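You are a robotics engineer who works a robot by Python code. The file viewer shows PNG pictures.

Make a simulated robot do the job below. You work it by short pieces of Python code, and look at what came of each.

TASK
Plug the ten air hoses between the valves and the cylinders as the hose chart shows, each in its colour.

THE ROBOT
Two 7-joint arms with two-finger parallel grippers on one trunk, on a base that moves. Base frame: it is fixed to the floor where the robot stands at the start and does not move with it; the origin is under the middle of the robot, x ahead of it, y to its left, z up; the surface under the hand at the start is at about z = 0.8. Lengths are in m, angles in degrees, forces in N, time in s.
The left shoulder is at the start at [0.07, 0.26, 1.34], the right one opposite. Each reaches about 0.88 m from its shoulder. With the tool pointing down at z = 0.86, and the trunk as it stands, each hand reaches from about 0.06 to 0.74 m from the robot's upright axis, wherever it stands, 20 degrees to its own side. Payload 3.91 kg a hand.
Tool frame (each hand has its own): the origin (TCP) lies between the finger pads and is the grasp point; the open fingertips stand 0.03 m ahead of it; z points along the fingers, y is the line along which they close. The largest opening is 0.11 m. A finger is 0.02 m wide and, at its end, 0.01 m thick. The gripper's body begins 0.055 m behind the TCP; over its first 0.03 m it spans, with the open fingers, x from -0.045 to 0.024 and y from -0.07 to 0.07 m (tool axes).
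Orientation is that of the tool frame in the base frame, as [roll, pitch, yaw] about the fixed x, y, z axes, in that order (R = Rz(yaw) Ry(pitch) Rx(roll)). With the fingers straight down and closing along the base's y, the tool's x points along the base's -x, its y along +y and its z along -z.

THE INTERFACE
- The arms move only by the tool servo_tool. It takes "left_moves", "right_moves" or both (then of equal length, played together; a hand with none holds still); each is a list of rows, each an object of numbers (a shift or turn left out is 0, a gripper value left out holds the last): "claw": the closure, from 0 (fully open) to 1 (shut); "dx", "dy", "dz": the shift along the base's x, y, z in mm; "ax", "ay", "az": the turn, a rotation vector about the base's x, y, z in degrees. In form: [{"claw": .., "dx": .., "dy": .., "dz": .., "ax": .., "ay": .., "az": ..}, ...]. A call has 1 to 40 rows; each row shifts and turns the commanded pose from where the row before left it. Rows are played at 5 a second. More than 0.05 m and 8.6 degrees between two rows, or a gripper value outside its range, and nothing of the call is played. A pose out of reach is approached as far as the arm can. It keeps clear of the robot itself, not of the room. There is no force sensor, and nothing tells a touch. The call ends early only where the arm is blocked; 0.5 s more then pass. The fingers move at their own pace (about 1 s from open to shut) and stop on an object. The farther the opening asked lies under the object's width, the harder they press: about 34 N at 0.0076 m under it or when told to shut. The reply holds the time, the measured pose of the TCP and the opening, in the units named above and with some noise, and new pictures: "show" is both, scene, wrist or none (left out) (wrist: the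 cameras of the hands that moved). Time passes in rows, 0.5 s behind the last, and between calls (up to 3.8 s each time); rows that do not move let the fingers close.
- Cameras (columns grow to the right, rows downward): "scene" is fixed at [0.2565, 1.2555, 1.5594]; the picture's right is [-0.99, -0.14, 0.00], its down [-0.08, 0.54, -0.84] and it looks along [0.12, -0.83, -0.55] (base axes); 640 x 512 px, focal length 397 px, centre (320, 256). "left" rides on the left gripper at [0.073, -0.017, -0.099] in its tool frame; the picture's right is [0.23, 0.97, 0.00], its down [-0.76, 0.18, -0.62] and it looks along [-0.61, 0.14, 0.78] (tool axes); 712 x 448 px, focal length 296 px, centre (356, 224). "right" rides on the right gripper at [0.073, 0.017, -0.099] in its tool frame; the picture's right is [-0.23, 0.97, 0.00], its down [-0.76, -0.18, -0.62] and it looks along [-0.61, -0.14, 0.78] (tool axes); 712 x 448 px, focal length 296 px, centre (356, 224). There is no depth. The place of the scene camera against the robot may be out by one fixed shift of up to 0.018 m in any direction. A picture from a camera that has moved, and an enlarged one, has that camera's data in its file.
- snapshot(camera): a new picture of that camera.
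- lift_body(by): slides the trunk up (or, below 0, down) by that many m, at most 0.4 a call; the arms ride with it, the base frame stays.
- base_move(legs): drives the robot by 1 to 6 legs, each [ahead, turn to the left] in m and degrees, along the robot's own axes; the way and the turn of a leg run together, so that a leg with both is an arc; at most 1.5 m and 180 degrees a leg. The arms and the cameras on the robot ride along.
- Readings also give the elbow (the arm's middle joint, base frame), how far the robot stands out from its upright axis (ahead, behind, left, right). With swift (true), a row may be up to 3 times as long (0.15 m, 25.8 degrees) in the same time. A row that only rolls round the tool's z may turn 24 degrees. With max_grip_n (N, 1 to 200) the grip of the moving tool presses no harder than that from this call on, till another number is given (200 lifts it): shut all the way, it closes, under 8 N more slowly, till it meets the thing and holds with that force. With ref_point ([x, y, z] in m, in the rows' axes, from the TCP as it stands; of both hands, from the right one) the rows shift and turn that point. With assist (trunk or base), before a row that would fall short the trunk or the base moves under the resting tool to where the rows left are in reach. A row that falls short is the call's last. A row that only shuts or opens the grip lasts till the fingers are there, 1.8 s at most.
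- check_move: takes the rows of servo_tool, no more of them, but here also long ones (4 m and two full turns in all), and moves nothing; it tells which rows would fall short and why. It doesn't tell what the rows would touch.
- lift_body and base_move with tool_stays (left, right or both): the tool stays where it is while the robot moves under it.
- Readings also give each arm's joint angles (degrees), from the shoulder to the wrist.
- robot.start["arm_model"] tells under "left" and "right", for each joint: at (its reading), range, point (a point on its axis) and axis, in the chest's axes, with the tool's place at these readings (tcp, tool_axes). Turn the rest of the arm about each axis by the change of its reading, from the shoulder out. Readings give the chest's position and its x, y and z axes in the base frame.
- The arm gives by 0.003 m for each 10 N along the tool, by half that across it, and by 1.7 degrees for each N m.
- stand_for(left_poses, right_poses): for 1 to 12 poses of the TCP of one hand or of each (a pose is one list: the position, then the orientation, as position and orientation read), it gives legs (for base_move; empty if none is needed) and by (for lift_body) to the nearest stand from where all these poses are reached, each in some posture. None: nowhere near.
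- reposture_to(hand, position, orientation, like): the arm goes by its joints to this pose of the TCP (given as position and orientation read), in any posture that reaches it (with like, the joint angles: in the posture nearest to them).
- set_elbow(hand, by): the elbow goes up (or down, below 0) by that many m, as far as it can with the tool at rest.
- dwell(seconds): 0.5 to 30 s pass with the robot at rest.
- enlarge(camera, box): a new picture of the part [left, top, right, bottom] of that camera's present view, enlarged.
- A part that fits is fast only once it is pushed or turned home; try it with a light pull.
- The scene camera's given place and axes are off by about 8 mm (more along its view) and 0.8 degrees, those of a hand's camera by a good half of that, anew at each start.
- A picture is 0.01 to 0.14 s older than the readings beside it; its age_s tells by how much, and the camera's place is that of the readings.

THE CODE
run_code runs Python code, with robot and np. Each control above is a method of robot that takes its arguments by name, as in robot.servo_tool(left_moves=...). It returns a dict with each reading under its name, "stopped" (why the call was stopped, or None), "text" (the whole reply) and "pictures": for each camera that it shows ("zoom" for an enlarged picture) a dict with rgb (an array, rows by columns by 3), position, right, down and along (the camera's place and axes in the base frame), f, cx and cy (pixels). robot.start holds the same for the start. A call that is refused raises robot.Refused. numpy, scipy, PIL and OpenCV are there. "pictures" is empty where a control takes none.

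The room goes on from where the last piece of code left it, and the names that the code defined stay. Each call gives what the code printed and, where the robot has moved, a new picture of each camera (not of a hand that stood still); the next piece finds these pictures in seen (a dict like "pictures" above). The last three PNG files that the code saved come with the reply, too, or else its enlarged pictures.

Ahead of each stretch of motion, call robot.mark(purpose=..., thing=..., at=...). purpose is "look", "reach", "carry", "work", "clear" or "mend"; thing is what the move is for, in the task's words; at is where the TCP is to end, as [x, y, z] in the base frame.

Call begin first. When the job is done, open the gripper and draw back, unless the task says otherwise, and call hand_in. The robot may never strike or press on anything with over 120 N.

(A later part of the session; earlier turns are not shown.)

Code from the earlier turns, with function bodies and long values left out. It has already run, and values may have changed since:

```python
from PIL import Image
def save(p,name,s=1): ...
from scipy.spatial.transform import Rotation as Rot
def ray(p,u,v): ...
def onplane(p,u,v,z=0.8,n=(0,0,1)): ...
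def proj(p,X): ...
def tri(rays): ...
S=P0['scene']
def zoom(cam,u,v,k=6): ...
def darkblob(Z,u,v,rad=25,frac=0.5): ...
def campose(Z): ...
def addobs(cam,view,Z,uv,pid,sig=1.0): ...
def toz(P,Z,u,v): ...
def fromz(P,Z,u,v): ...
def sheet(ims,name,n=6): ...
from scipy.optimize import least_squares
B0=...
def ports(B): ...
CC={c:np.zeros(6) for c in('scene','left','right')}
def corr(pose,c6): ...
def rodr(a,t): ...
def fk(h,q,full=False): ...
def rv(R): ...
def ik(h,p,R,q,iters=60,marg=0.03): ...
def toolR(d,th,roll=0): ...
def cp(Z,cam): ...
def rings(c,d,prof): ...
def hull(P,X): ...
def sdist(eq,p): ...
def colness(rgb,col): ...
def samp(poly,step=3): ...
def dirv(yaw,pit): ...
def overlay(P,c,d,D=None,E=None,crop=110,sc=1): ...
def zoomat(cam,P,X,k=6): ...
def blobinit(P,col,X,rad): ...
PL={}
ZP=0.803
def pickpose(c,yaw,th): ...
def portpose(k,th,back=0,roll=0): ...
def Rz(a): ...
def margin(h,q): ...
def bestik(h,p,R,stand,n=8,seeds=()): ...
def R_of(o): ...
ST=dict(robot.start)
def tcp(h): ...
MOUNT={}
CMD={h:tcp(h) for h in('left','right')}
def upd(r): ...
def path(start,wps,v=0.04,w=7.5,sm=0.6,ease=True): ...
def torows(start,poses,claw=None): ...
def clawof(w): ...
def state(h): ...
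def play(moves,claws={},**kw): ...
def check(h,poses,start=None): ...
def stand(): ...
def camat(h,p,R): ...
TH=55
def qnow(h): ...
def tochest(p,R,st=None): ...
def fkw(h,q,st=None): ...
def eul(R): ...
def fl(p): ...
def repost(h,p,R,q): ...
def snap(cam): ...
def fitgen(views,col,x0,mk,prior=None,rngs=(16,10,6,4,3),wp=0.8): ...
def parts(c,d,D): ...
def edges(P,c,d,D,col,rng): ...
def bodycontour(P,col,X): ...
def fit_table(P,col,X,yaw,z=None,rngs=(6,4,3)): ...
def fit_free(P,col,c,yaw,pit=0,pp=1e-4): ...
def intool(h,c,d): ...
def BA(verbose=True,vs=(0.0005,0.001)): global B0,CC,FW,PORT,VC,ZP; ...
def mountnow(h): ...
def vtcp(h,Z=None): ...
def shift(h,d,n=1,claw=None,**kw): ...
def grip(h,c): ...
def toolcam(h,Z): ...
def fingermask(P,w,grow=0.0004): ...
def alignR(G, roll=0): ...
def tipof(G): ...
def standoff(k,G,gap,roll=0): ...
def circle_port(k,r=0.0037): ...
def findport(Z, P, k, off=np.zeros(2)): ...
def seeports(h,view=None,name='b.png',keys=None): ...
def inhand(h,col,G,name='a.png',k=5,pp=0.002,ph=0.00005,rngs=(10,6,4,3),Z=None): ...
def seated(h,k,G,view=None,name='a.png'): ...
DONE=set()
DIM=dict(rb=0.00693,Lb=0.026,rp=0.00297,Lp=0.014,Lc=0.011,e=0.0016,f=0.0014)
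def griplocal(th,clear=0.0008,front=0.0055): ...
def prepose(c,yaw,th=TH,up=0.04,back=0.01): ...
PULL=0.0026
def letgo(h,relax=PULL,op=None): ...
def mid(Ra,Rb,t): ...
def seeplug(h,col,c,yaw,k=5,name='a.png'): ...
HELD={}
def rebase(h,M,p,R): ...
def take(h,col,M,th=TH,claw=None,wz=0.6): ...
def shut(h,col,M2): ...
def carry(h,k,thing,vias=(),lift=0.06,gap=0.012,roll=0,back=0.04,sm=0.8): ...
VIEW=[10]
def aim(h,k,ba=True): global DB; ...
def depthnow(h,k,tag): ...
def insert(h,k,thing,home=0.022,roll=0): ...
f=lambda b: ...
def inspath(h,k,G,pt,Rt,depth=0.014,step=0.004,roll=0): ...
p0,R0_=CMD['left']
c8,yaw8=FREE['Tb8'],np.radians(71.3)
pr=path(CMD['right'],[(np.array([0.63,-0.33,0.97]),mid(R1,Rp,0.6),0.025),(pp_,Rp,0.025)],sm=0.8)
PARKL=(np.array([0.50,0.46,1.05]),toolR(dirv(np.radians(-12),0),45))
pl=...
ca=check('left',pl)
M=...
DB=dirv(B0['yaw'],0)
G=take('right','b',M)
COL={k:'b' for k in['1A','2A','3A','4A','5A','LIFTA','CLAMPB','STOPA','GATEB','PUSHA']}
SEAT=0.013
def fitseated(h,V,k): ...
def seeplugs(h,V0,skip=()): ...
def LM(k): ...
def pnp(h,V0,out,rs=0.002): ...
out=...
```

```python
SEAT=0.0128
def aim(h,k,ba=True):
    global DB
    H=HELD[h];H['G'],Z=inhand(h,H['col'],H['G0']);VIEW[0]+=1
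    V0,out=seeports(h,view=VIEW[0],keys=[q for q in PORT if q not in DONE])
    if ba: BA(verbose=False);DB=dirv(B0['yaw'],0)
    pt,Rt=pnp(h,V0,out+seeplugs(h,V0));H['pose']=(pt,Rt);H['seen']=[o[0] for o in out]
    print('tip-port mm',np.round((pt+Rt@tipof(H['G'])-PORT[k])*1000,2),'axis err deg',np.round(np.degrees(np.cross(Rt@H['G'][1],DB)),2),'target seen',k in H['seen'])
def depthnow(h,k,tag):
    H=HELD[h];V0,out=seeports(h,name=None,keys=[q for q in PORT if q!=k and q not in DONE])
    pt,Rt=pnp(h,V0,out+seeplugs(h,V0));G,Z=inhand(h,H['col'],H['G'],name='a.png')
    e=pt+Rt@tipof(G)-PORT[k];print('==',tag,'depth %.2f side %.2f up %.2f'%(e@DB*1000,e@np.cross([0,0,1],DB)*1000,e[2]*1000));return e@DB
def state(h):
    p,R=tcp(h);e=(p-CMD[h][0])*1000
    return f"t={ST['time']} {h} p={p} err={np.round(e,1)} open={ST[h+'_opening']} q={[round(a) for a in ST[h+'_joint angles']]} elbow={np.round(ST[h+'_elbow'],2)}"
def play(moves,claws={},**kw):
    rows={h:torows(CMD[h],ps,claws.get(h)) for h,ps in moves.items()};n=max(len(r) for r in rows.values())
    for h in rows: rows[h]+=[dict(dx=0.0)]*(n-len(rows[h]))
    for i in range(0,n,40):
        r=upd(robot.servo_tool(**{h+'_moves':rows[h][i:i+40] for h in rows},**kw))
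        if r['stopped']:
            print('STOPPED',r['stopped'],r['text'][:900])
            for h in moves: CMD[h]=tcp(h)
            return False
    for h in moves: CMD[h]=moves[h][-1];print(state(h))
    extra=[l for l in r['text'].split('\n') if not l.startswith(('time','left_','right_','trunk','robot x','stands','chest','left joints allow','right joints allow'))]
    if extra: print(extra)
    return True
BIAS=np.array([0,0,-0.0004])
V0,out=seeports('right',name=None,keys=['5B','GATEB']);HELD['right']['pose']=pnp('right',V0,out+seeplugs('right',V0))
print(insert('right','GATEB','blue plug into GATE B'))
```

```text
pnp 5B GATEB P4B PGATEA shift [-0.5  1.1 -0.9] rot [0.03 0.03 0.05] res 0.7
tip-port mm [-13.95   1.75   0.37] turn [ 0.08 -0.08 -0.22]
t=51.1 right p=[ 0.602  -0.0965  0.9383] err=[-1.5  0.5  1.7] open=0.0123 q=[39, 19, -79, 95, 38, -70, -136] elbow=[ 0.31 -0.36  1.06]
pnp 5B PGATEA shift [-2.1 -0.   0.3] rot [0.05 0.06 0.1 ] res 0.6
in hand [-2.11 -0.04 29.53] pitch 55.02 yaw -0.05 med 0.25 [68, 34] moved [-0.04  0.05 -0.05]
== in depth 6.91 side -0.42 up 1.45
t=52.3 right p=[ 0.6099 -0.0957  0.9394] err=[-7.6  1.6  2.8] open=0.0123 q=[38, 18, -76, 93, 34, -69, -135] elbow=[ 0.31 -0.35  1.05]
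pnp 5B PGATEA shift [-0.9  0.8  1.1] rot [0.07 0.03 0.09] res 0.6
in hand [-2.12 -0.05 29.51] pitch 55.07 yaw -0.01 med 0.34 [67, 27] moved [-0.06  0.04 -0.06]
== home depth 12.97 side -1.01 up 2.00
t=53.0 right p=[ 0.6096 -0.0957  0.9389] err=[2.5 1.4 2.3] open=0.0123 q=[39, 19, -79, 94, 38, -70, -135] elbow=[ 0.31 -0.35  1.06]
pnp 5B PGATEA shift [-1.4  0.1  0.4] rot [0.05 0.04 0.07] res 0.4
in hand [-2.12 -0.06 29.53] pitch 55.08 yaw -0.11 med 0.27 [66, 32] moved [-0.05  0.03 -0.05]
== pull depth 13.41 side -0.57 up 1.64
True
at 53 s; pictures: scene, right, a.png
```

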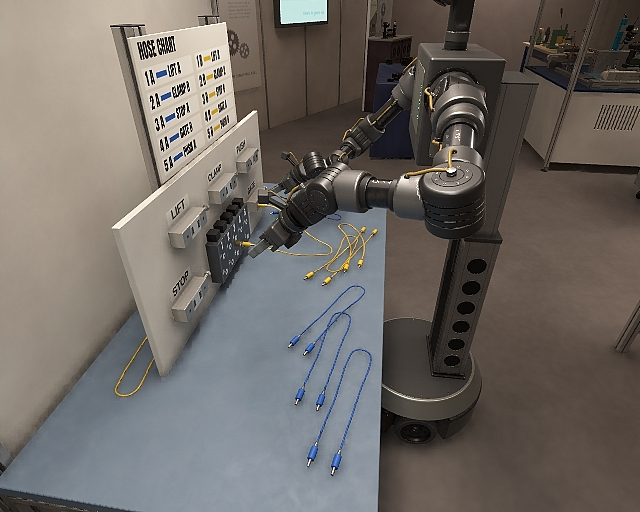

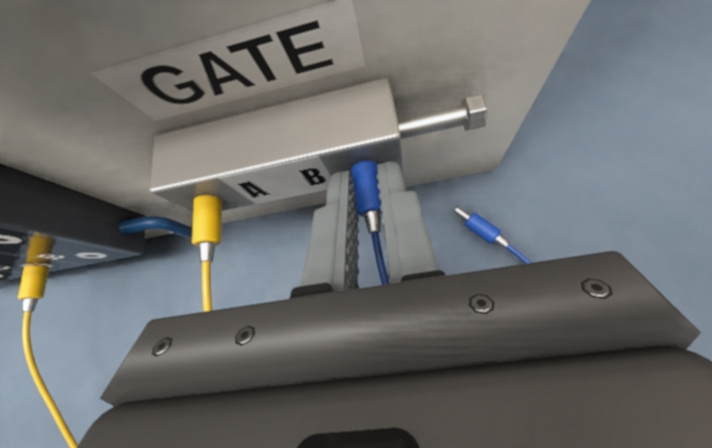

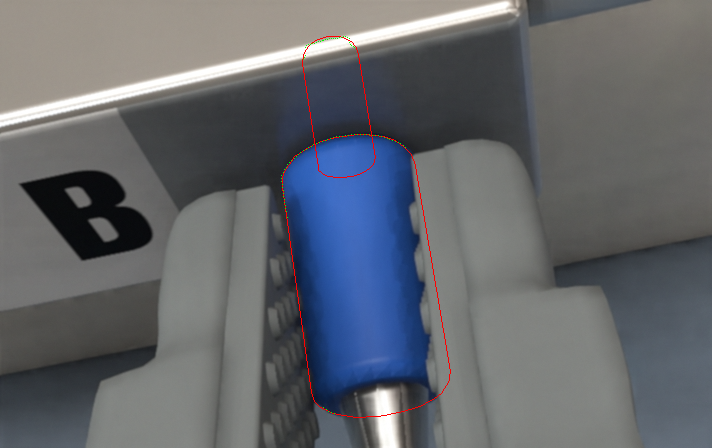

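```python
KS=dict(left=0.994,right=1.011)
def seeplug(h,col,c,yaw,k=5,name='a.png'):
    V0=snap(h);V=cp(V0,h);Z=zoomat(h,V,np.array([c[0],c[1],ZP])+dirv(yaw,0)*0.005,k);P=cp(Z,h)
    c1,y1,E,m=fit_table(P,col,[c[0],c[1],ZP],yaw);x,E,m=fit_free(P,col,c1,y1);pv,Rv=vtcp(h,Z)
    if name: overlay(P,x[:3],dirv(x[3],0),DIM,E,None).save(name)
    cc=P['position']+(x[:3]-P['position'])*KS[h];G=(Rv.T@(cc-pv),Rv.T@dirv(x[3],0))
    print('plane',c1,'free',cc,'yaw %.1f med %.2f'%(np.degrees(x[3]),m),[len(e) for e in E],'tool',np.round(G[0]*1000,1),'vtcp-reading',np.round((pv-tcp(h)[0])*1000,1))
    return dict(c=cc,cp=c1,yaw=x[3],pv=pv,Rv=Rv,G=G,m=m,n=len(E))
BIAS=np.zeros(3)
V=cp(snap('right'),'right');c=onplane(V,484,228,ZP);t_=onplane(V,457,210,ZP);yw=np.arctan2(*(t_-c)[1::-1])
M=seeplug('right','b',c,yw);c7,yaw7=M['cp'],M['yaw']
def longcheck(h,poses):
    return robot.check_move(**{h+'_moves':torows(CMD[h],poses)})['text']
def turned(pose,dh,dx=0,dy=0,dz=0):
    # the pose as the arm would meet it after the base has turned by dh and shifted
    st=stand();o=np.array([st[0],st[1],0]);Q=Rz(np.radians(-dh));return o+Q@(pose[0]-o-[dx,dy,dz]),Q@pose[1]
G0=griplocal(TH)
for dh in(0,10,15):
  for roll in(0,25):
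    pe,Re=standoff('4A',G0,0.012,roll);pg,Rg=pickpose(c7,yaw7,TH)
    seq=[prepose(c7,yaw7),(pg,Rg),(pg+[-0.02,0,0.13],Rg),(np.array([0.52,0,0.99]),mid(Rg,Re,0.7)),(pe-DB*0.04,Re),(pe+DB*0.034,Re)]
    print(dh,roll,longcheck('right',[turned(s_,dh) for s_ in seq])[:250])
```

```text
plane [ 0.6273 -0.1769  0.8054] free [ 0.6277 -0.1774  0.8036] yaw 38.6 med 0.02 [164, 86] tool [-98.8  79.4  93.8] vtcp-reading [-0.9 -1.6 -0.7]
0 0 right hand would fall short: row 6 (row 6: the arm would meet the robot's body; short by 0.049 m and 0.0 degrees; the last pose is in reach with the trunk moved by -0.1 m; with assist the robot looks for a place from which the rows are in reach)
0 25 every row is in reach
10 0 every row is in reach
10 25 every row is in reach
15 0 right hand would fall short: row 4, 5, 6 (row 4: joint 5, 7 at its end (1 is at the shoulder); short by 0.052 m and 8.0 degrees; another posture of the arm reaches the last pose; with assist the robot looks for a place from which the rows are in reac
15 25 every row is in reach
at 53 s; pictures: scene, a.png
```

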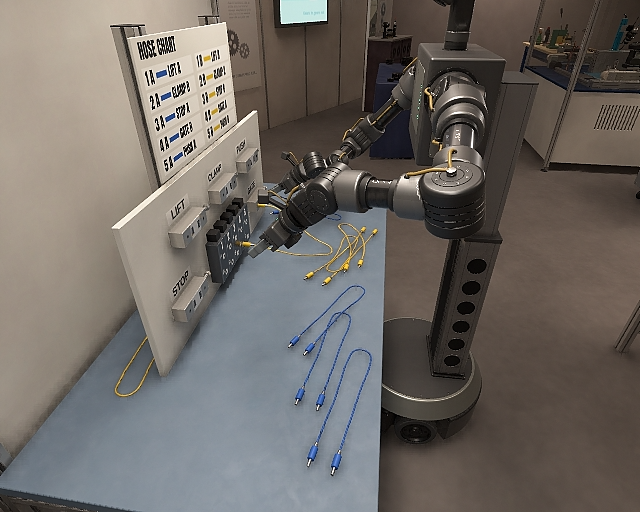

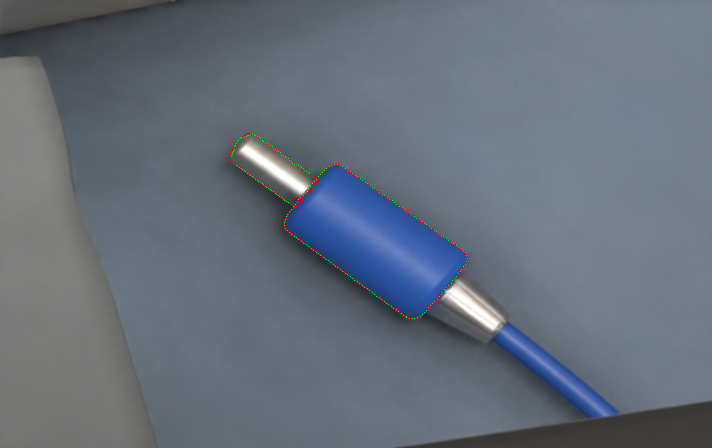

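```python
def nextplug(h,col,c,yaw,cleared,thing,vias=(),out=(0.025,0.045),th=TH,other=None,sm=0.8,up=0.04,relax=PULL):
    pp_,Rp=prepose(c,yaw,th,up);p0,R0_=CMD[h];p0=p0+DB*relax
    upv=R0_[:,0]-DB*(R0_[:,0]@DB);upv/=np.linalg.norm(upv);po=p0-DB*out[0]+upv*out[1]
    ps=path((p0,R0_),[(po,R0_,0.02)]+[(np.array(p,float),mid(R0_,Rp,t) if np.isscalar(t) else t) for p,t in vias]+[(pp_,Rp,0.03)],sm=sm)
    ck=check(h,ps[:40]);print(len(ps),ck)
    if not ck.startswith('every'): return None
    robot.mark(purpose='clear',thing=cleared,at=fl(po));letgo(h,relax)
    robot.mark(purpose='reach',thing=thing,at=fl(pickpose([c[0],c[1],ZP],yaw,th)[0]))
    if play({h:ps,**(other or {})}): return seeplug(h,col,c,yaw)
M=nextplug('right','b',c7,yaw7,'blue plug in GATE B','blue air hose, second plug (for valve 4A)',[((0.585,-0.19,0.965),0.7)])
```

```text
13 every row is in reach
t=57.0 right p=[ 0.6013 -0.1986  0.8649] err=[-0.2 -1.  -0.1] open=0.0324 q=[25, 34, -45, 84, -24, -16, -137] elbow=[ 0.23 -0.45  1.05]
plane [ 0.6262 -0.177   0.8054] free [ 0.6263 -0.1769  0.8048] yaw 38.4 med 0.17 [173, 93] tool [-29.4  -2.3  63. ] vtcp-reading [-0.9 -1.7  0.1]
at 57 s; pictures: scene, right, a.png
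```

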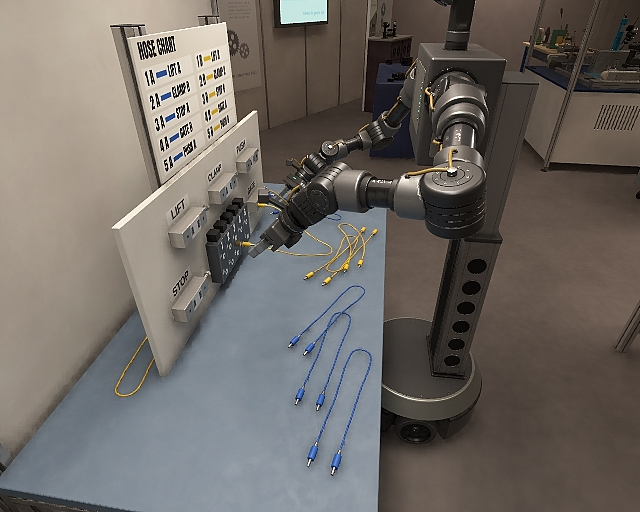

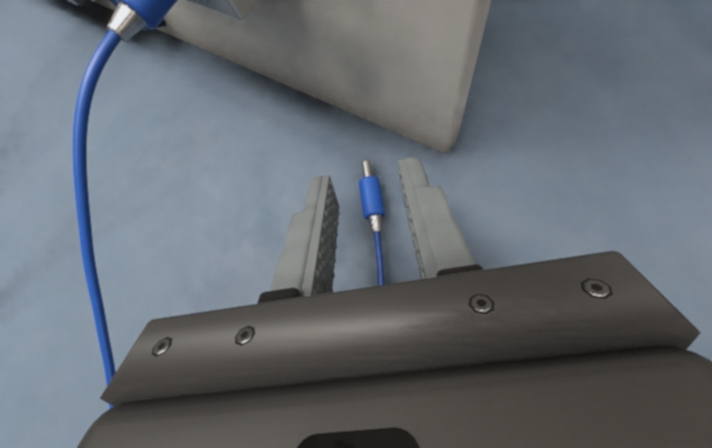

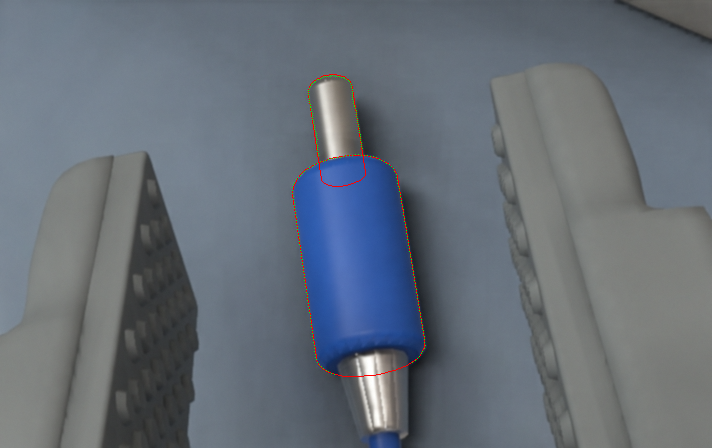

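```python
G=take('right','b',M)
if G is not None and carry('right','4A','blue air hose plug to valve port 4A',[((0.57,-0.16,0.975),0.35),((0.545,0.03,0.99),0.85)],lift=0.09,roll=25): aim('right','4A')
```

```text
t=58.3 right p=[ 0.6082 -0.1877  0.8253] err=[-1.1  0.9  0.5] open=0.0324 q=[26, 30, -47, 75, -20, -12, -142] elbow=[ 0.24 -0.43  1.04]
plane [ 0.6283 -0.175   0.8054] free [ 0.6277 -0.1754  0.8063] yaw 38.6 med 0.24 [199, 103] tool [-3.7  0.7 29.7] vtcp-reading [ 1.7 -1.1  0.9]
grip error along -0.9 side 0.7 up -0.4 yaw -0.1
None t=59.1 right p=[ 0.608  -0.188   0.8252] err=[-1.3  0.6  0.4] open=0.013 q=[26, 30, -47, 75, -20, -12, -142] elbow=[ 0.23 -0.43  1.04]
in hand [-3.28 -0.1  30.27] pitch 55.30 yaw 0.35 med 0.43 [68, 94] moved [ 0.41 -0.76  0.59]
19 every row is in reach
t=63.9 right p=[0.5862 0.1761 0.9414] err=[-1.3  0.5 -0.1] open=0.013 q=[39, -14, -81, 63, 33, -55, -111] elbow=[ 0.3  -0.14  1.06]
in hand [-3.17 -0.23 30.41] pitch 55.12 yaw 0.28 med 0.30 [65, 114] moved [ 0.53 -0.89  0.73]
pnp 1A 1B 2A 2B 3A 4A 5A 5B STOPA STOPB P4B shift [-1.4  0.7 -0.2] rot [0.11 0.01 0.08] res 0.4
tip-port mm [-13.83   0.73   0.19] axis err deg [ 0.01  0.4  -0.32] target seen True
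at 64 s; pictures: scene, right, c.png, a.png, b.png
```

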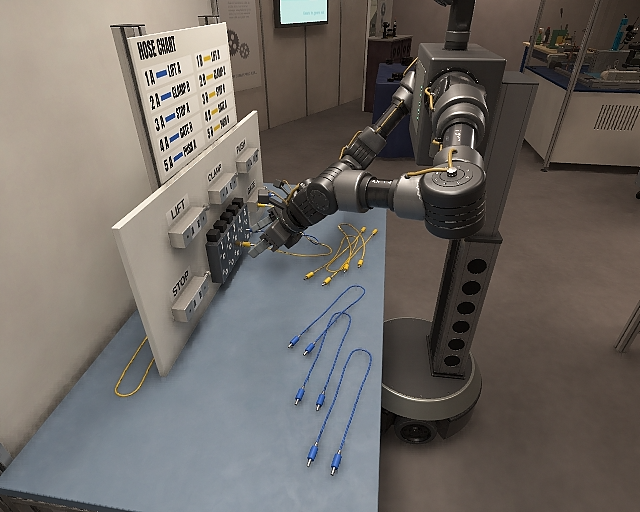

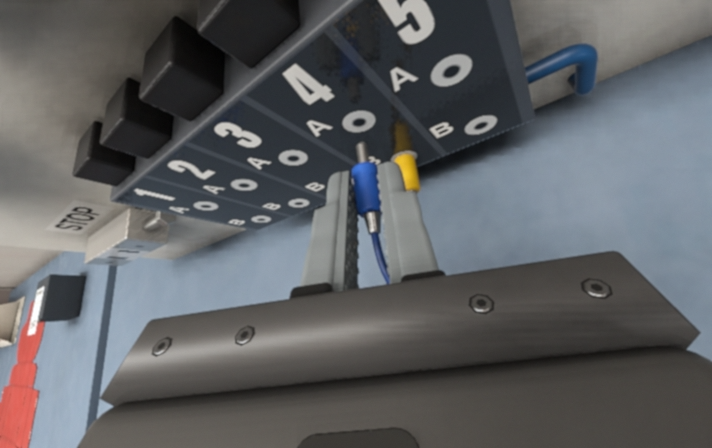

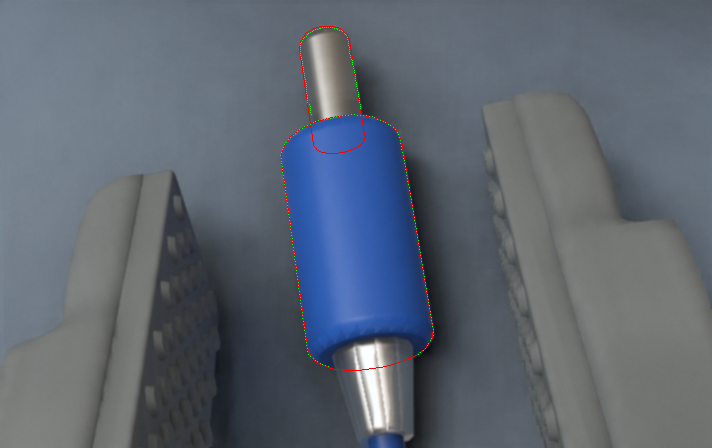

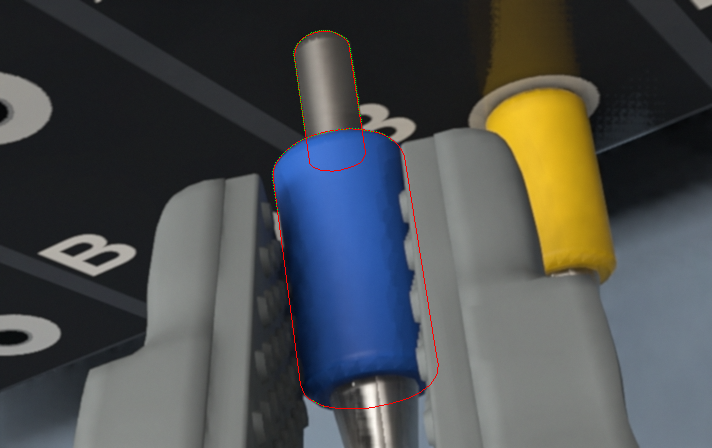

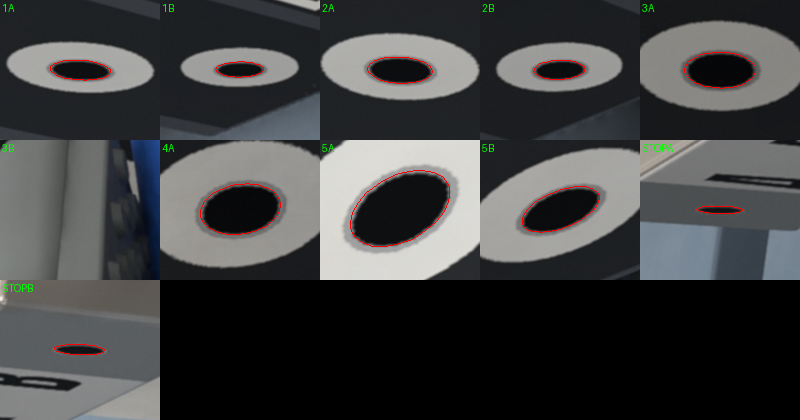

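```python
def insert(h,k,thing,home=0.022,roll=0):
    H=HELD[h];ps=inspath(h,k,H['G'],*H['pose'],depth=0.008,roll=roll)
    robot.mark(purpose='work',thing='push the %s home and try it with a light pull'%thing,at=fl(ps[-1][0]+DB*0.006))
    if not play({h:ps}): return False
    d=depthnow(h,k,'in')
    if d<0.004: print('PIN NOT IN');return False
    if not shift(h,DB*(home-0.008),4): return False
    d=depthnow(h,k,'home')
    if d<0.0125: print('NOT HOME');return False
    shift(h,-DB*(home-0.0142+PULL),2)
    d2=depthnow(h,k,'pull')
    if d2<0.0125 or d-d2>0.0012: print('PULLED OUT?');return False
    DONE.add(k);return True
print(insert('right','4A','blue plug into valve port 4A',roll=25))
```

```text
tip-port mm [-13.83   0.73   0.19] turn [ 0.3   0.39 -0.32]
t=65.3 right p=[0.6073 0.1766 0.9415] err=[-2.1  1.7 -0.1] open=0.0129 q=[40, -15, -77, 59, 28, -52, -109] elbow=[ 0.31 -0.14  1.07]
pnp 1A 1B 2A 2B 3A 5A 5B STOPB shift [-1.1  0.7 -0.8] rot [-0.01  0.01  0.03] res 0.3
in hand [-3.25 -0.2  30.28] pitch 55.12 yaw 0.25 med 0.28 [67, 45] moved [-0.07  0.03 -0.13]
== in depth 6.60 side 0.14 up -0.10
t=66.5 right p=[0.6148 0.1752 0.9425] err=[-8.6  0.6  0.9] open=0.013 q=[42, -15, -77, 57, 24, -52, -105] elbow=[ 0.32 -0.13  1.08]
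pnp 1A 1B 2A 2B 3A 5A 5B STOPB shift [-1.7  0.  -1.4] rot [-0.04  0.03  0.01] res 0.4
in hand [-3.27 -0.16 30.26] pitch 55.11 yaw -0.03 med 0.23 [69, 1] moved [-0.1   0.08 -0.15]
== home depth 14.46 side 0.30 up -0.19
t=67.2 right p=[0.6145 0.1752 0.942 ] err=[1.5 0.4 0.4] open=0.013 q=[42, -14, -79, 58, 26, -52, -105] elbow=[ 0.32 -0.13  1.08]
pnp 1A 1B 2A 2B 3A 5A 5B STOPB shift [-2.   0.6 -1.1] rot [0.02 0.05 0.02] res 0.3
in hand [-3.26 -0.18 30.27] pitch 55.11 yaw -0.02 med 0.24 [67, 1] moved [-0.08  0.05 -0.13]
== pull depth 14.45 side 0.26 up -0.10
True
at 67 s; pictures: scene, right, a.png
```

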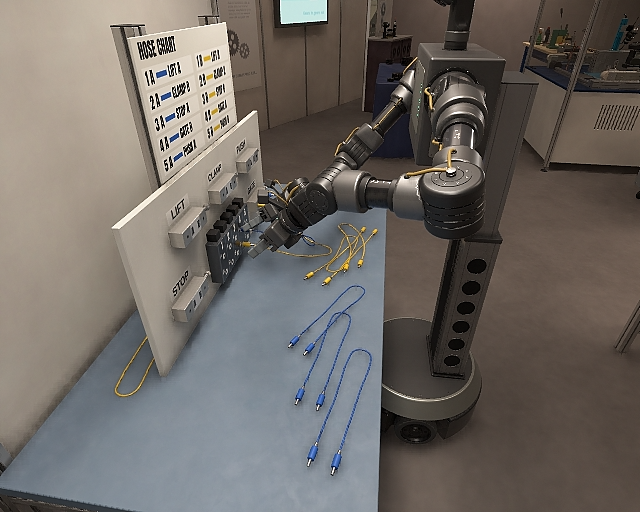

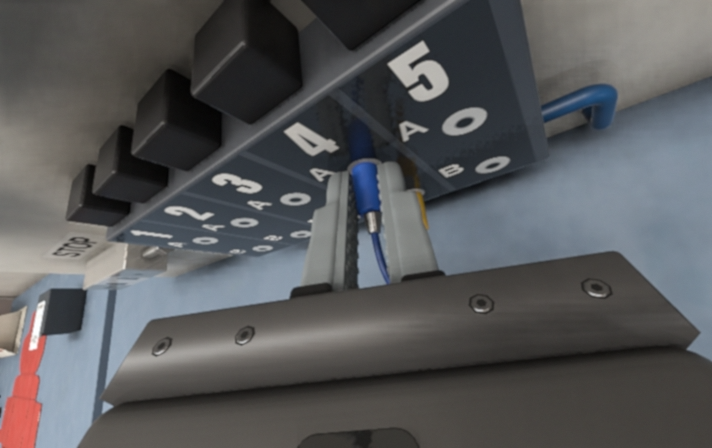

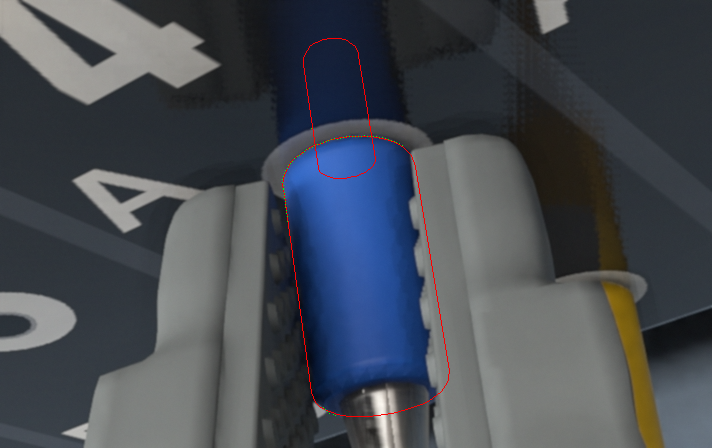

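```python
Sc=cp(S,'scene')
Z=zoom('scene',335,252,5);save(Z,'a.png',1.7);P=cp(Z,'scene')
for k in['y1','y2','y3','y4','y5','y6']:
    X=np.array([*PL[k][0][:2],ZP]);Z2=zoomat('scene',Sc,X);P2=cp(Z2,'scene')
    c,yaw,E,m=fit_table(P2,'y',X,PL[k][1]);print(k,c,np.degrees(yaw).round(1),round(m,2));PL[k]=(c,yaw)
save(zoom('left',600,250,2),'b.png')
```

```text
y1 [0.4231 0.2415 0.805 ] 58.3 0.21
y2 [0.3643 0.2632 0.805 ] 64.6 0.23
y3 [0.3134 0.1697 0.805 ] 81.5 0.54
y4 [0.2665 0.1518 0.805 ] 80.3 0.24
y5 [ 0.2663 -0.0734  0.805 ] -107.4 0.2
y6 [ 0.2226 -0.0622  0.805 ] -111.5 0.27
at 67 s; pictures: a.png, b.png
```

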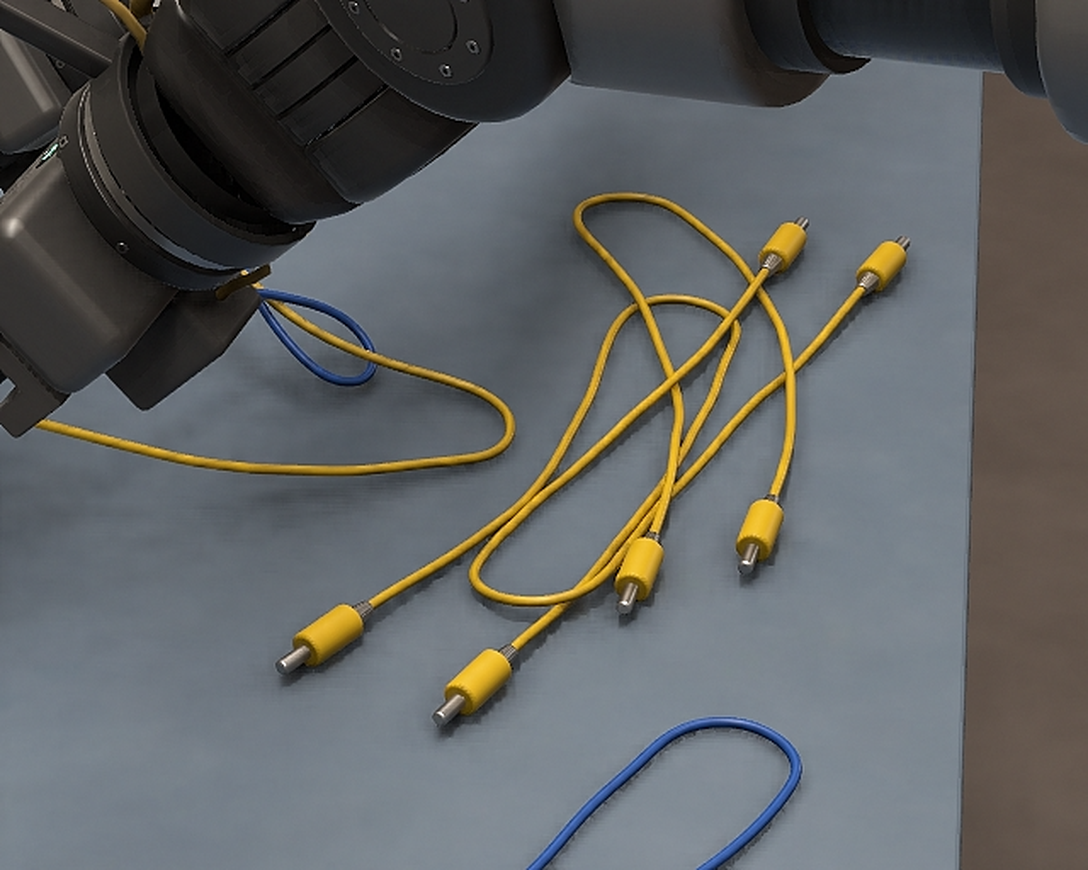

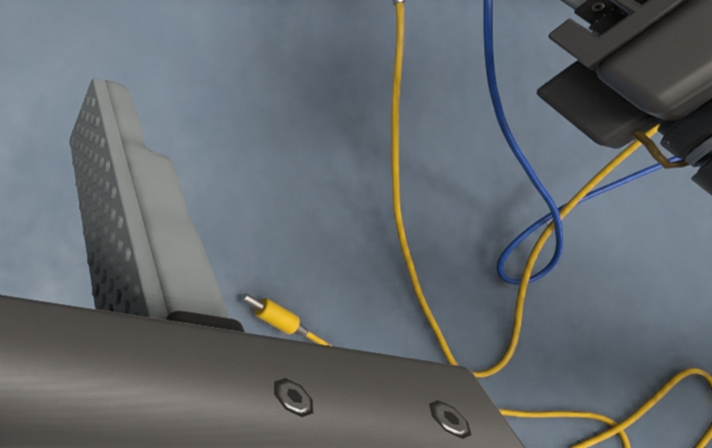

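```python
PL['y3']=(np.array([0.311,0.185,ZP]),np.radians(81.6))
st=stand()
for cz in(1.34,1.42):
  for th in(40,45,50):
    s_=(st[0],st[1],0,cz);o=[]
    for k in('y1','y2'):
        b=bestik('left',*pickpose(*PL[k],th),s_,14)
        o.append(k+':'+('--' if b is None else '%d %s el%s'%(b[0],np.round(np.degrees(b[1])).astype(int),np.round(fkw('left',b[1],s_)[2][3],2))))
    print(cz,th,*o)
for dz in(0,0.08):
  for th in(40,45,50):
    G0=griplocal(th);pe,Re=standoff('3B',G0,0.012,-20);pg,Rg=pickpose(*PL['y1'],th)
    seq=[prepose(*PL['y1'],th),(pg,Rg),(pg+[0.02,0.01,0.08],Rg),(pe-DB*0.04,Re),(pe+DB*0.034,Re),(pe+[0,0.03,0.08],Re),prepose(*PL['y2'],th),pickpose(*PL['y2'],th)]
    print(dz,th,longcheck('left',[turned(s_,0,dz=dz) for s_ in seq])[:250])
```

```text
1.34 40 y1:5 [  25   26  -72  103   -4 -110  -53] el[0.23 0.4  1.02] y2:--
1.34 45 y1:2 [  25   25  -73  101  -14 -112  -44] el[0.23 0.39 1.02] y2:--
1.34 50 y1:-- y2:--
1.42 40 y1:17 [ 25  23 -74  87 -19 -97 -36] el[0.23 0.38 1.1 ] y2:12 [  22   27  -83   94    4 -102  -44] el[0.21 0.4  1.1 ]
1.42 45 y1:15 [  28   21  -84   84   -8 -100  -39] el[0.24 0.37 1.1 ] y2:9 [  27   25  -93   91   12 -106  -45] el[0.23 0.39 1.1 ]
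1.42 50 y1:12 [  30   19  -88   81  -10 -103  -34] el[0.25 0.36 1.1 ] y2:6 [  27   23  -93   87    2 -108  -36] el[0.23 0.38 1.1 ]
0 40 left hand would fall short: row 1, 2, 3, 4, 7, 8 (row 1: joint 3, 5 at its end (1 is at the shoulder); short by 0.142 m and 31.0 degrees; another posture of the arm reaches the last pose; with assist the robot looks for a place from which the rows ar
0 45 left hand would fall short: row 1, 2, 3, 4, 7, 8 (row 1: joint 5 at its end (1 is at the shoulder); short by 0.193 m and 43.0 degrees; the last pose is in reach with the trunk moved by 0.05 m; with assist the robot looks for a place from which the ro
0 50 left hand would fall short: row 1, 3, 4, 7, 8 (row 1: joint 6 at its end (1 is at the shoulder); short by 0.054 m and 12.0 degrees; the last pose is in reach with the trunk moved by -0.2 m; with assist the robot looks for a place from which the rows 
0.08 40 left hand would fall short: row 7 (row 7: the arm would meet the robot's body; short by 0.008 m and 2.0 degrees; another posture of the arm reaches the last pose; with assist the robot looks for a place from which the rows are in reach)
0.08 45 every row is in reach
0.08 50 left hand would fall short: row 7 (row 7: the arm would meet the robot's body; short by 0.018 m and 5.0 degrees; another posture of the arm reaches the last pose; with assist the robot looks for a place from which the rows are in reach)
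at 67 s; pictures: scene
```

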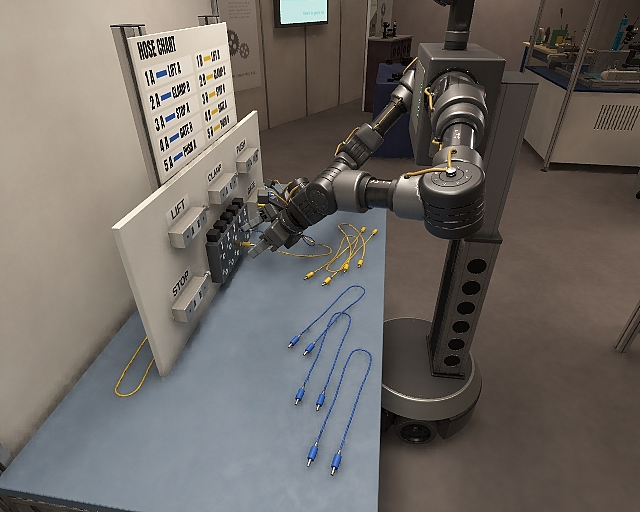

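```python
def lift(by,stay=None):
    z0=ST['chest position'][2]
    r=upd(robot.lift_body(by=by,**({'tool_stays':stay} if stay else {})));print('lift',r['stopped'],ST['chest position'],ST['trunk travel left (down, up)'])
    for h in CMD: CMD[h]=tcp(h);print(state(h))
def withdraw(h,cleared,wps,out=(0.025,0.045),relax=PULL,other=None,sm=0.8):
    p0,R0_=CMD[h];p0=p0+DB*relax
    upv=R0_[:,0]-DB*(R0_[:,0]@DB);upv/=np.linalg.norm(upv);po=p0-DB*out[0]+upv*out[1];Re=wps[-1][1]
    ps=path((p0,R0_),[(po,R0_,0.02)]+[(np.array(p,float),mid(R0_,Re,t) if np.isscalar(t) else t) for p,t in wps],sm=sm)
    ck=check(h,ps[:40]);print(len(ps),ck)
    if not ck.startswith('every'): return False
    robot.mark(purpose='clear',thing=cleared,at=fl(wps[-1][0]));letgo(h,relax);return play({h:ps,**(other or {})})
if withdraw('right','blue plug in valve port 4A',[((0.54,-0.05,1.02),0.4),((0.52,-0.36,1.0),toolR(dirv(np.radians(40),0),55))]):
    robot.mark(purpose='reach',thing='yellow air hose, first plug (for valve 3B)',at=fl(pickpose(*PL['y1'],45)[0]))
    lift(0.082)
    pp_,Rp=prepose(*PL['y1'],45);p0,R0_=CMD['left']
    ps=path(CMD['left'],[(np.array([0.43,0.25,0.97]),mid(R0_,Rp,0.75)),(pp_,Rp,0.03)],sm=0.8);ck=check('left',ps);print(ck)
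    if ck.startswith('every') and play({'left':ps}): M=seeplug('left','y',*PL['y1'])
```

```text
19 every row is in reach
t=72.3 right p=[ 0.5199 -0.3606  1.    ] err=[-0.1 -0.6  0. ] open=0.0317 q=[31, 72, -55, 109, -20, -4, -114] elbow=[ 0.16 -0.61  1.22]
lift None [0.0011, -0.0009, 1.4218] [-0.932, 0.008]
t=73.9 left p=[0.5004 0.4593 1.1309] err=[0. 0. 0.] open=0.0328 q=[15, 80, -28, 119, -36, -24, -87] elbow=[0.12 0.63 1.35]
t=73.9 right p=[ 0.5208 -0.3616  1.081 ] err=[0. 0. 0.] open=0.0317 q=[32, 72, -57, 109, -19, -4, -114] elbow=[ 0.16 -0.61  1.31]
left hand would fall short: row 10 (row 10: the arm would meet the robot's body; short by 0.005 m and 1.0 degrees; another posture of the arm reaches the last pose; with assist the robot looks for a place from which the rows are in reach)
at 74 s; pictures: scene, right, left
```

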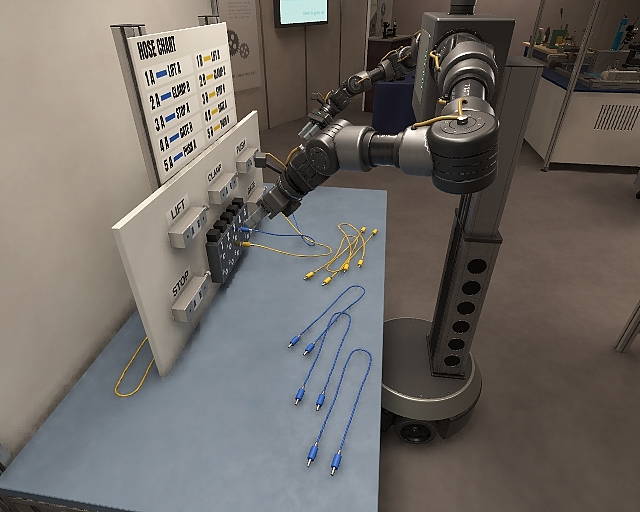

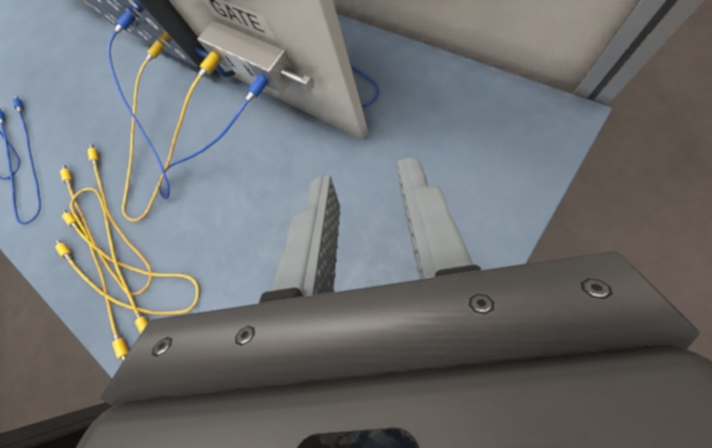

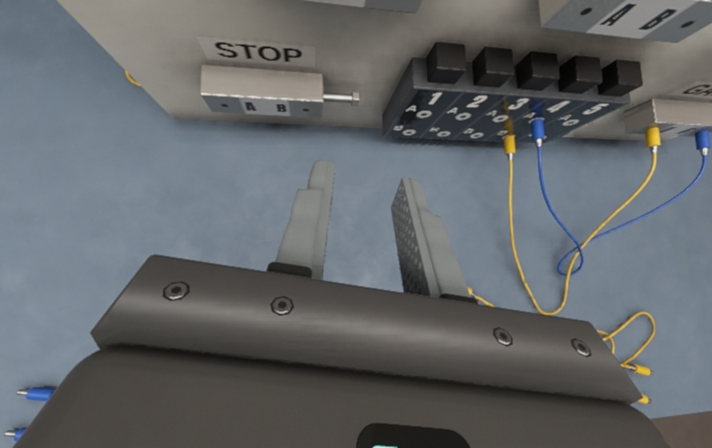

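```python
V0,out=seeports('left',view=6,name=None,keys=[q for q in PORT if q not in DONE]);print([o[0] for o in out]);s=BA();DB=dirv(B0['yaw'],0)
for via,t_ in[((0.43,0.25,0.95),0.55),((0.44,0.24,0.93),0.6),((0.45,0.25,0.93),0.5)]:
    ps=path(CMD['left'],[(np.array(via),mid(R0_,Rp,t_)),(pp_,Rp,0.03)],sm=0.8);ck=check('left',ps);print(ck)
    if ck.startswith('every'):break
if ck.startswith('every') and play({'left':ps}): M=seeplug('left','y',*PL['y1'])
```

```text
['1A', '1B', '2A', '2B', '3A', '3B', '5A', 'CLAMPA', 'CLAMPB', 'STOPA', 'STOPB']
rms 0.22 max 0.79 right 0 GATEB fing [ 0.1 -0.1 -0.6  1.3  0.1  0.7 -0.3  0.6 -0.2 -0.5 -0.2 -1.2  0.4 -0.4
  0.7  0.3  0.7 -0.  -0.7  0.2  0.1 -1.2] [0.0096 0.0306 0.0007] ZP 0.8051
x0=0.6514(0.4) y0=0.2347(0.2) zA=0.9233(0.5) yaw=-0.0225(0.7) p=0.0520(0.0) dzB=0.0550(0.1) dxc=0.0002(0.1) s=0.0902(0.1) LIFTy=0.4676(0.8) CLAMPy=0.2375(0.4) PUSHy=0.0074(1.4) STOPy=0.5279(0.3) GATEy=-0.0526(0.3) zU=1.0882(0.6) zL=0.9181(0.5)
scene [-1.2  5.5 12.4] [-0.05  0.6   0.4 ] sd [1.6 1.2 1.4] [0.05 0.07 0.08]
left [-4.4 -1.8 -4. ] [ 0.08 -0.26 -0.05] sd [0.1 0.3 0.5] [0.05 0.03 0.04]
right [-4.4 -0.2 -1. ] [ 0.62 -0.07 -0.1 ] sd [0.2 0.4 0.5] [0.07 0.05 0.05]
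every row is in reach
t=79.1 left p=[0.4051 0.2149 0.8689] err=[-1.7 -0.3  1.3] open=0.0328 q=[35, 22, -100, 92, 28, -108, -63] elbow=[0.27 0.38 1.12]
plane [0.4215 0.2422 0.8051] free [0.421  0.2419 0.8069] yaw 58.2 med 0.09 [171, 71] tool [-20.9   1.   66.9] vtcp-reading [-1.6 -0.1  0.2]
at 79 s; pictures: scene, left, a.png
```

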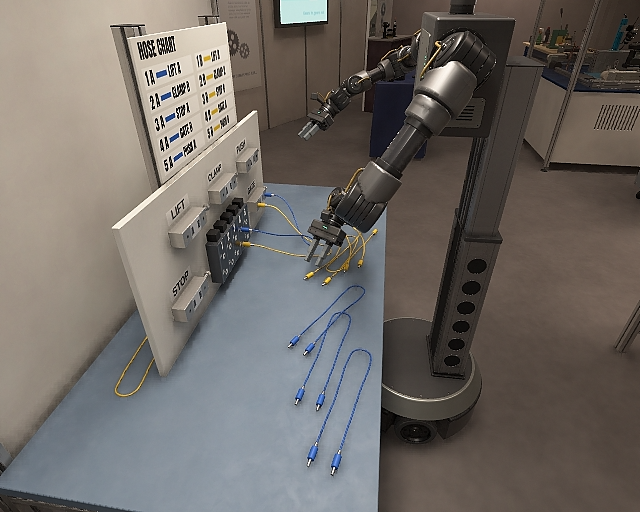

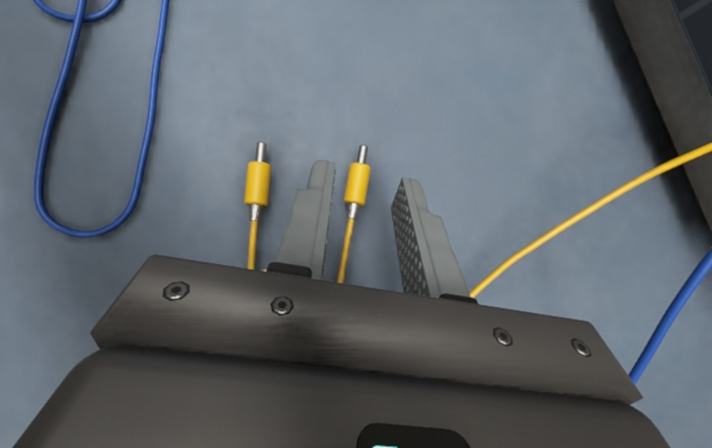

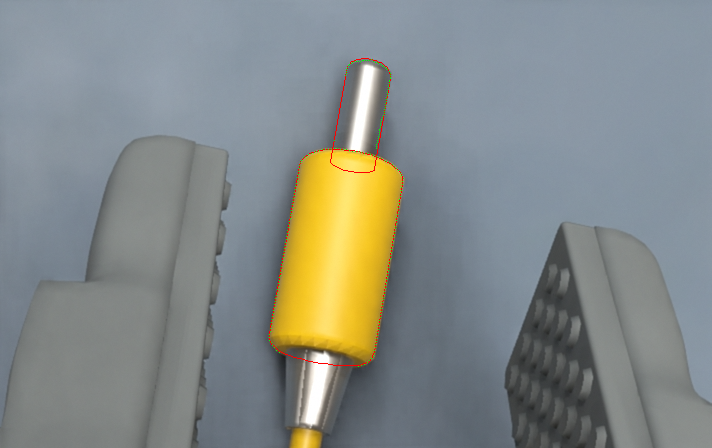

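```python
KS=dict(left=0.998,right=1.009)
def seeplug(h,col,c,yaw,k=5,name='a.png'):
    V0=snap(h);V=cp(V0,h);Z=zoomat(h,V,np.array([c[0],c[1],ZP])+dirv(yaw,0)*0.005,k);P=cp(Z,h)
    pv,Rv=vtcp(h,Z);dv=pv-tcp(h)[0];zp=ZP+0.4*(dv[2]-0.0002)
    c1,y1,E,m=fit_table(P,col,[c[0],c[1],zp],yaw,z=zp);x,E,m=fit_free(P,col,c1,y1)
    if name: overlay(P,x[:3],dirv(x[3],0),DIM,E,None).save(name)
    cf=P['position']+(x[:3]-P['position'])*KS[h];cc=0.45*cf+0.55*c1;G=(Rv.T@(cc-pv),Rv.T@dirv(x[3],0))
    print('plug',cc,'free-plane z %.1f'%((cf-c1)[2]*1000),'yaw %.1f med %.2f'%(np.degrees(x[3]),m),[len(e) for e in E],'vtcp-reading',np.round(dv*1000,1))
    return dict(c=cc,cp=cc,yaw=x[3],pv=pv,Rv=Rv,G=G,m=m,n=len(E))
M=seeplug('left','y',*PL['y1'],name=None)
G=take('left','y',M,th=45)
if G is not None and carry('left','3B','yellow air hose plug to valve port 3B',[((0.48,0.25,0.895),0.6)],lift=0.035,roll=-20): aim('left','3B')
```

```text
plug [0.4213 0.2421 0.8056] free-plane z 1.1 yaw 58.2 med 0.09 [171, 72] vtcp-reading [-1.6 -0.1  0.2]
t=80.5 left p=[0.4124 0.2236 0.8279] err=[-1.2 -1.1  1.2] open=0.0328 q=[31, 20, -97, 82, 28, -100, -63] elbow=[0.26 0.37 1.11]
plug [0.4231 0.2432 0.8047] free-plane z 0.2 yaw 58.1 med 0.10 [197, 105] vtcp-reading [ 1.   1.8 -0.9]
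grip error along -0.7 side -1.2 up 0.3 yaw 0.0
None t=81.5 left p=[0.4117 0.2233 0.8281] err=[-1.9 -1.4  1.4] open=0.0123 q=[31, 20, -97, 82, 27, -100, -63] elbow=[0.26 0.36 1.11]
in hand [-1.16  0.15 30.44] pitch 45.22 yaw -0.06 med 0.17 [77, 118] moved [0.35 1.35 0.35]
15 every row is in reach
t=85.0 left p=[0.5929 0.2429 0.8901] err=[ 1.1 -0.9  1. ] open=0.0125 q=[53, 38, -109, 81, 10, -28, -68] elbow=[0.32 0.47 1.22]
in hand [-1.13 -0.14 30.45] pitch 45.05 yaw -0.13 med 0.22 [84, 117] moved [0.38 1.06 0.36]
pnp 2B 3A 3B 5A 5B P4B P4A PGATEA shift [ 0.4 -0.   0.2] rot [ 0.04 -0.04  0.05] res 0.4
tip-port mm [-12.85   0.31  -0.28] axis err deg [-0.   -0.13  0.16] target seen True
at 85 s; pictures: scene, left, c.png, a.png, b.png
```

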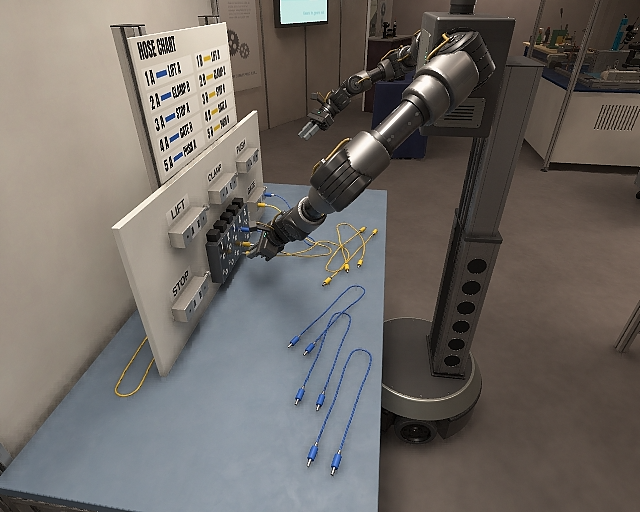

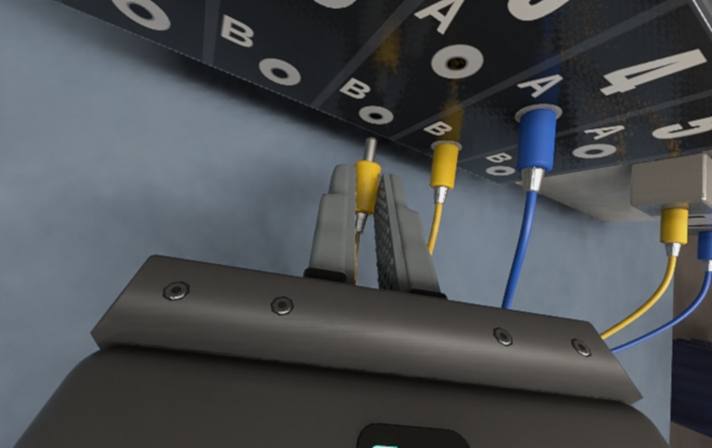

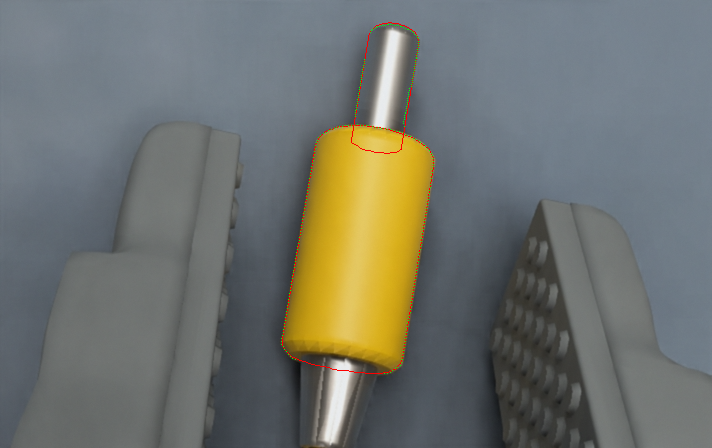

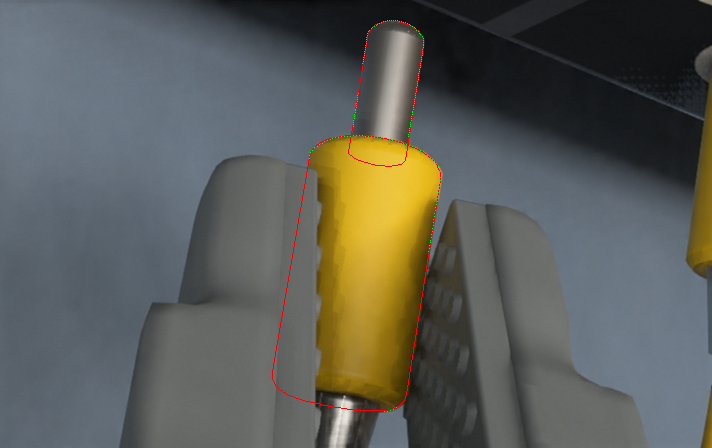

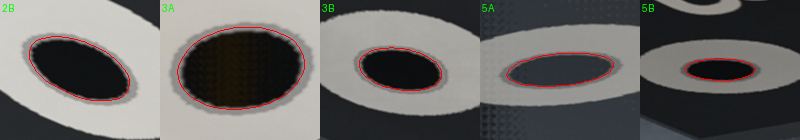

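```python
ok=insert('left','3B','yellow plug into valve port 3B',roll=-20);print(ok)
def scenefit(k,col,X=None,yaw=None,cam='scene',kk=6,name=None):
    V=cp(snap(cam),cam);X=np.array([*(PL[k][0] if X is None else X)[:2],ZP]);P2=cp(zoomat(cam,V,X,kk),cam)
    c,yaw,E,m=fit_table(P2,col,X,PL[k][1] if yaw is None else yaw);print(k,c,np.degrees(yaw).round(1),round(m,2));PL[k]=(c,yaw)
    im=overlay(P2,c,dirv(yaw,0),DIM,None,None)
    if name: im.resize((int(im.width*1.3),int(im.height*1.3)),Image.LANCZOS).save(name)
    return c,yaw
scenefit('y2','y',name='b.png')
```

```text
tip-port mm [-12.85   0.31  -0.28] turn [ 0.04 -0.13  0.16]
t=86.5 left p=[0.6104 0.243  0.8896] err=[-2.2 -0.2  0.3] open=0.0125 q=[54, 36, -109, 78, 8, -26, -66] elbow=[0.33 0.46 1.23]
pnp 1B 2A 2B 3A 5A 5B P4B P4A PGATEA shift [1.3 0.1 0.4] rot [-0.07 -0.02 -0.05] res 0.5
in hand [-1.11 -0.09 30.45] pitch 45.04 yaw -0.16 med 0.25 [82, 45] moved [0.02 0.05 0.  ]
== in depth 6.41 side 0.10 up 0.28
t=87.6 left p=[0.6188 0.2427 0.8891] err=[-7.8 -0.2 -0.2] open=0.0125 q=[55, 36, -108, 75, 7, -24, -66] elbow=[0.33 0.46 1.23]
pnp 1B 2A 2B 3A 5A 5B P4B P4A shift [ 0.9 -0.   0.2] rot [-0.03  0.03  0.01] res 0.7
in hand [-1.16 -0.05 30.41] pitch 45.04 yaw -0.12 med 0.24 [82, 9] moved [-0.03  0.09 -0.04]
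== home depth 14.29 side -0.02 up 0.20
t=88.3 left p=[0.6186 0.2425 0.8888] err=[ 2.4 -0.6 -0.5] open=0.0125 q=[54, 36, -108, 76, 8, -25, -66] elbow=[0.33 0.46 1.23]
pnp 1B 2A 2B 3A 5A 5B P4B P4A shift [0.8 0.2 0.8] rot [-0.01  0.05  0.05] res 0.6
in hand [-1.13 -0.05 30.43] pitch 45.04 yaw -0.02 med 0.24 [82, 9] moved [-0.01  0.08 -0.02]
== pull depth 14.28 side -0.03 up 0.26
True
y2 [0.3635 0.2642 0.8051] 64.9 0.29
at 88 s; pictures: scene, left, a.png, b.png
```

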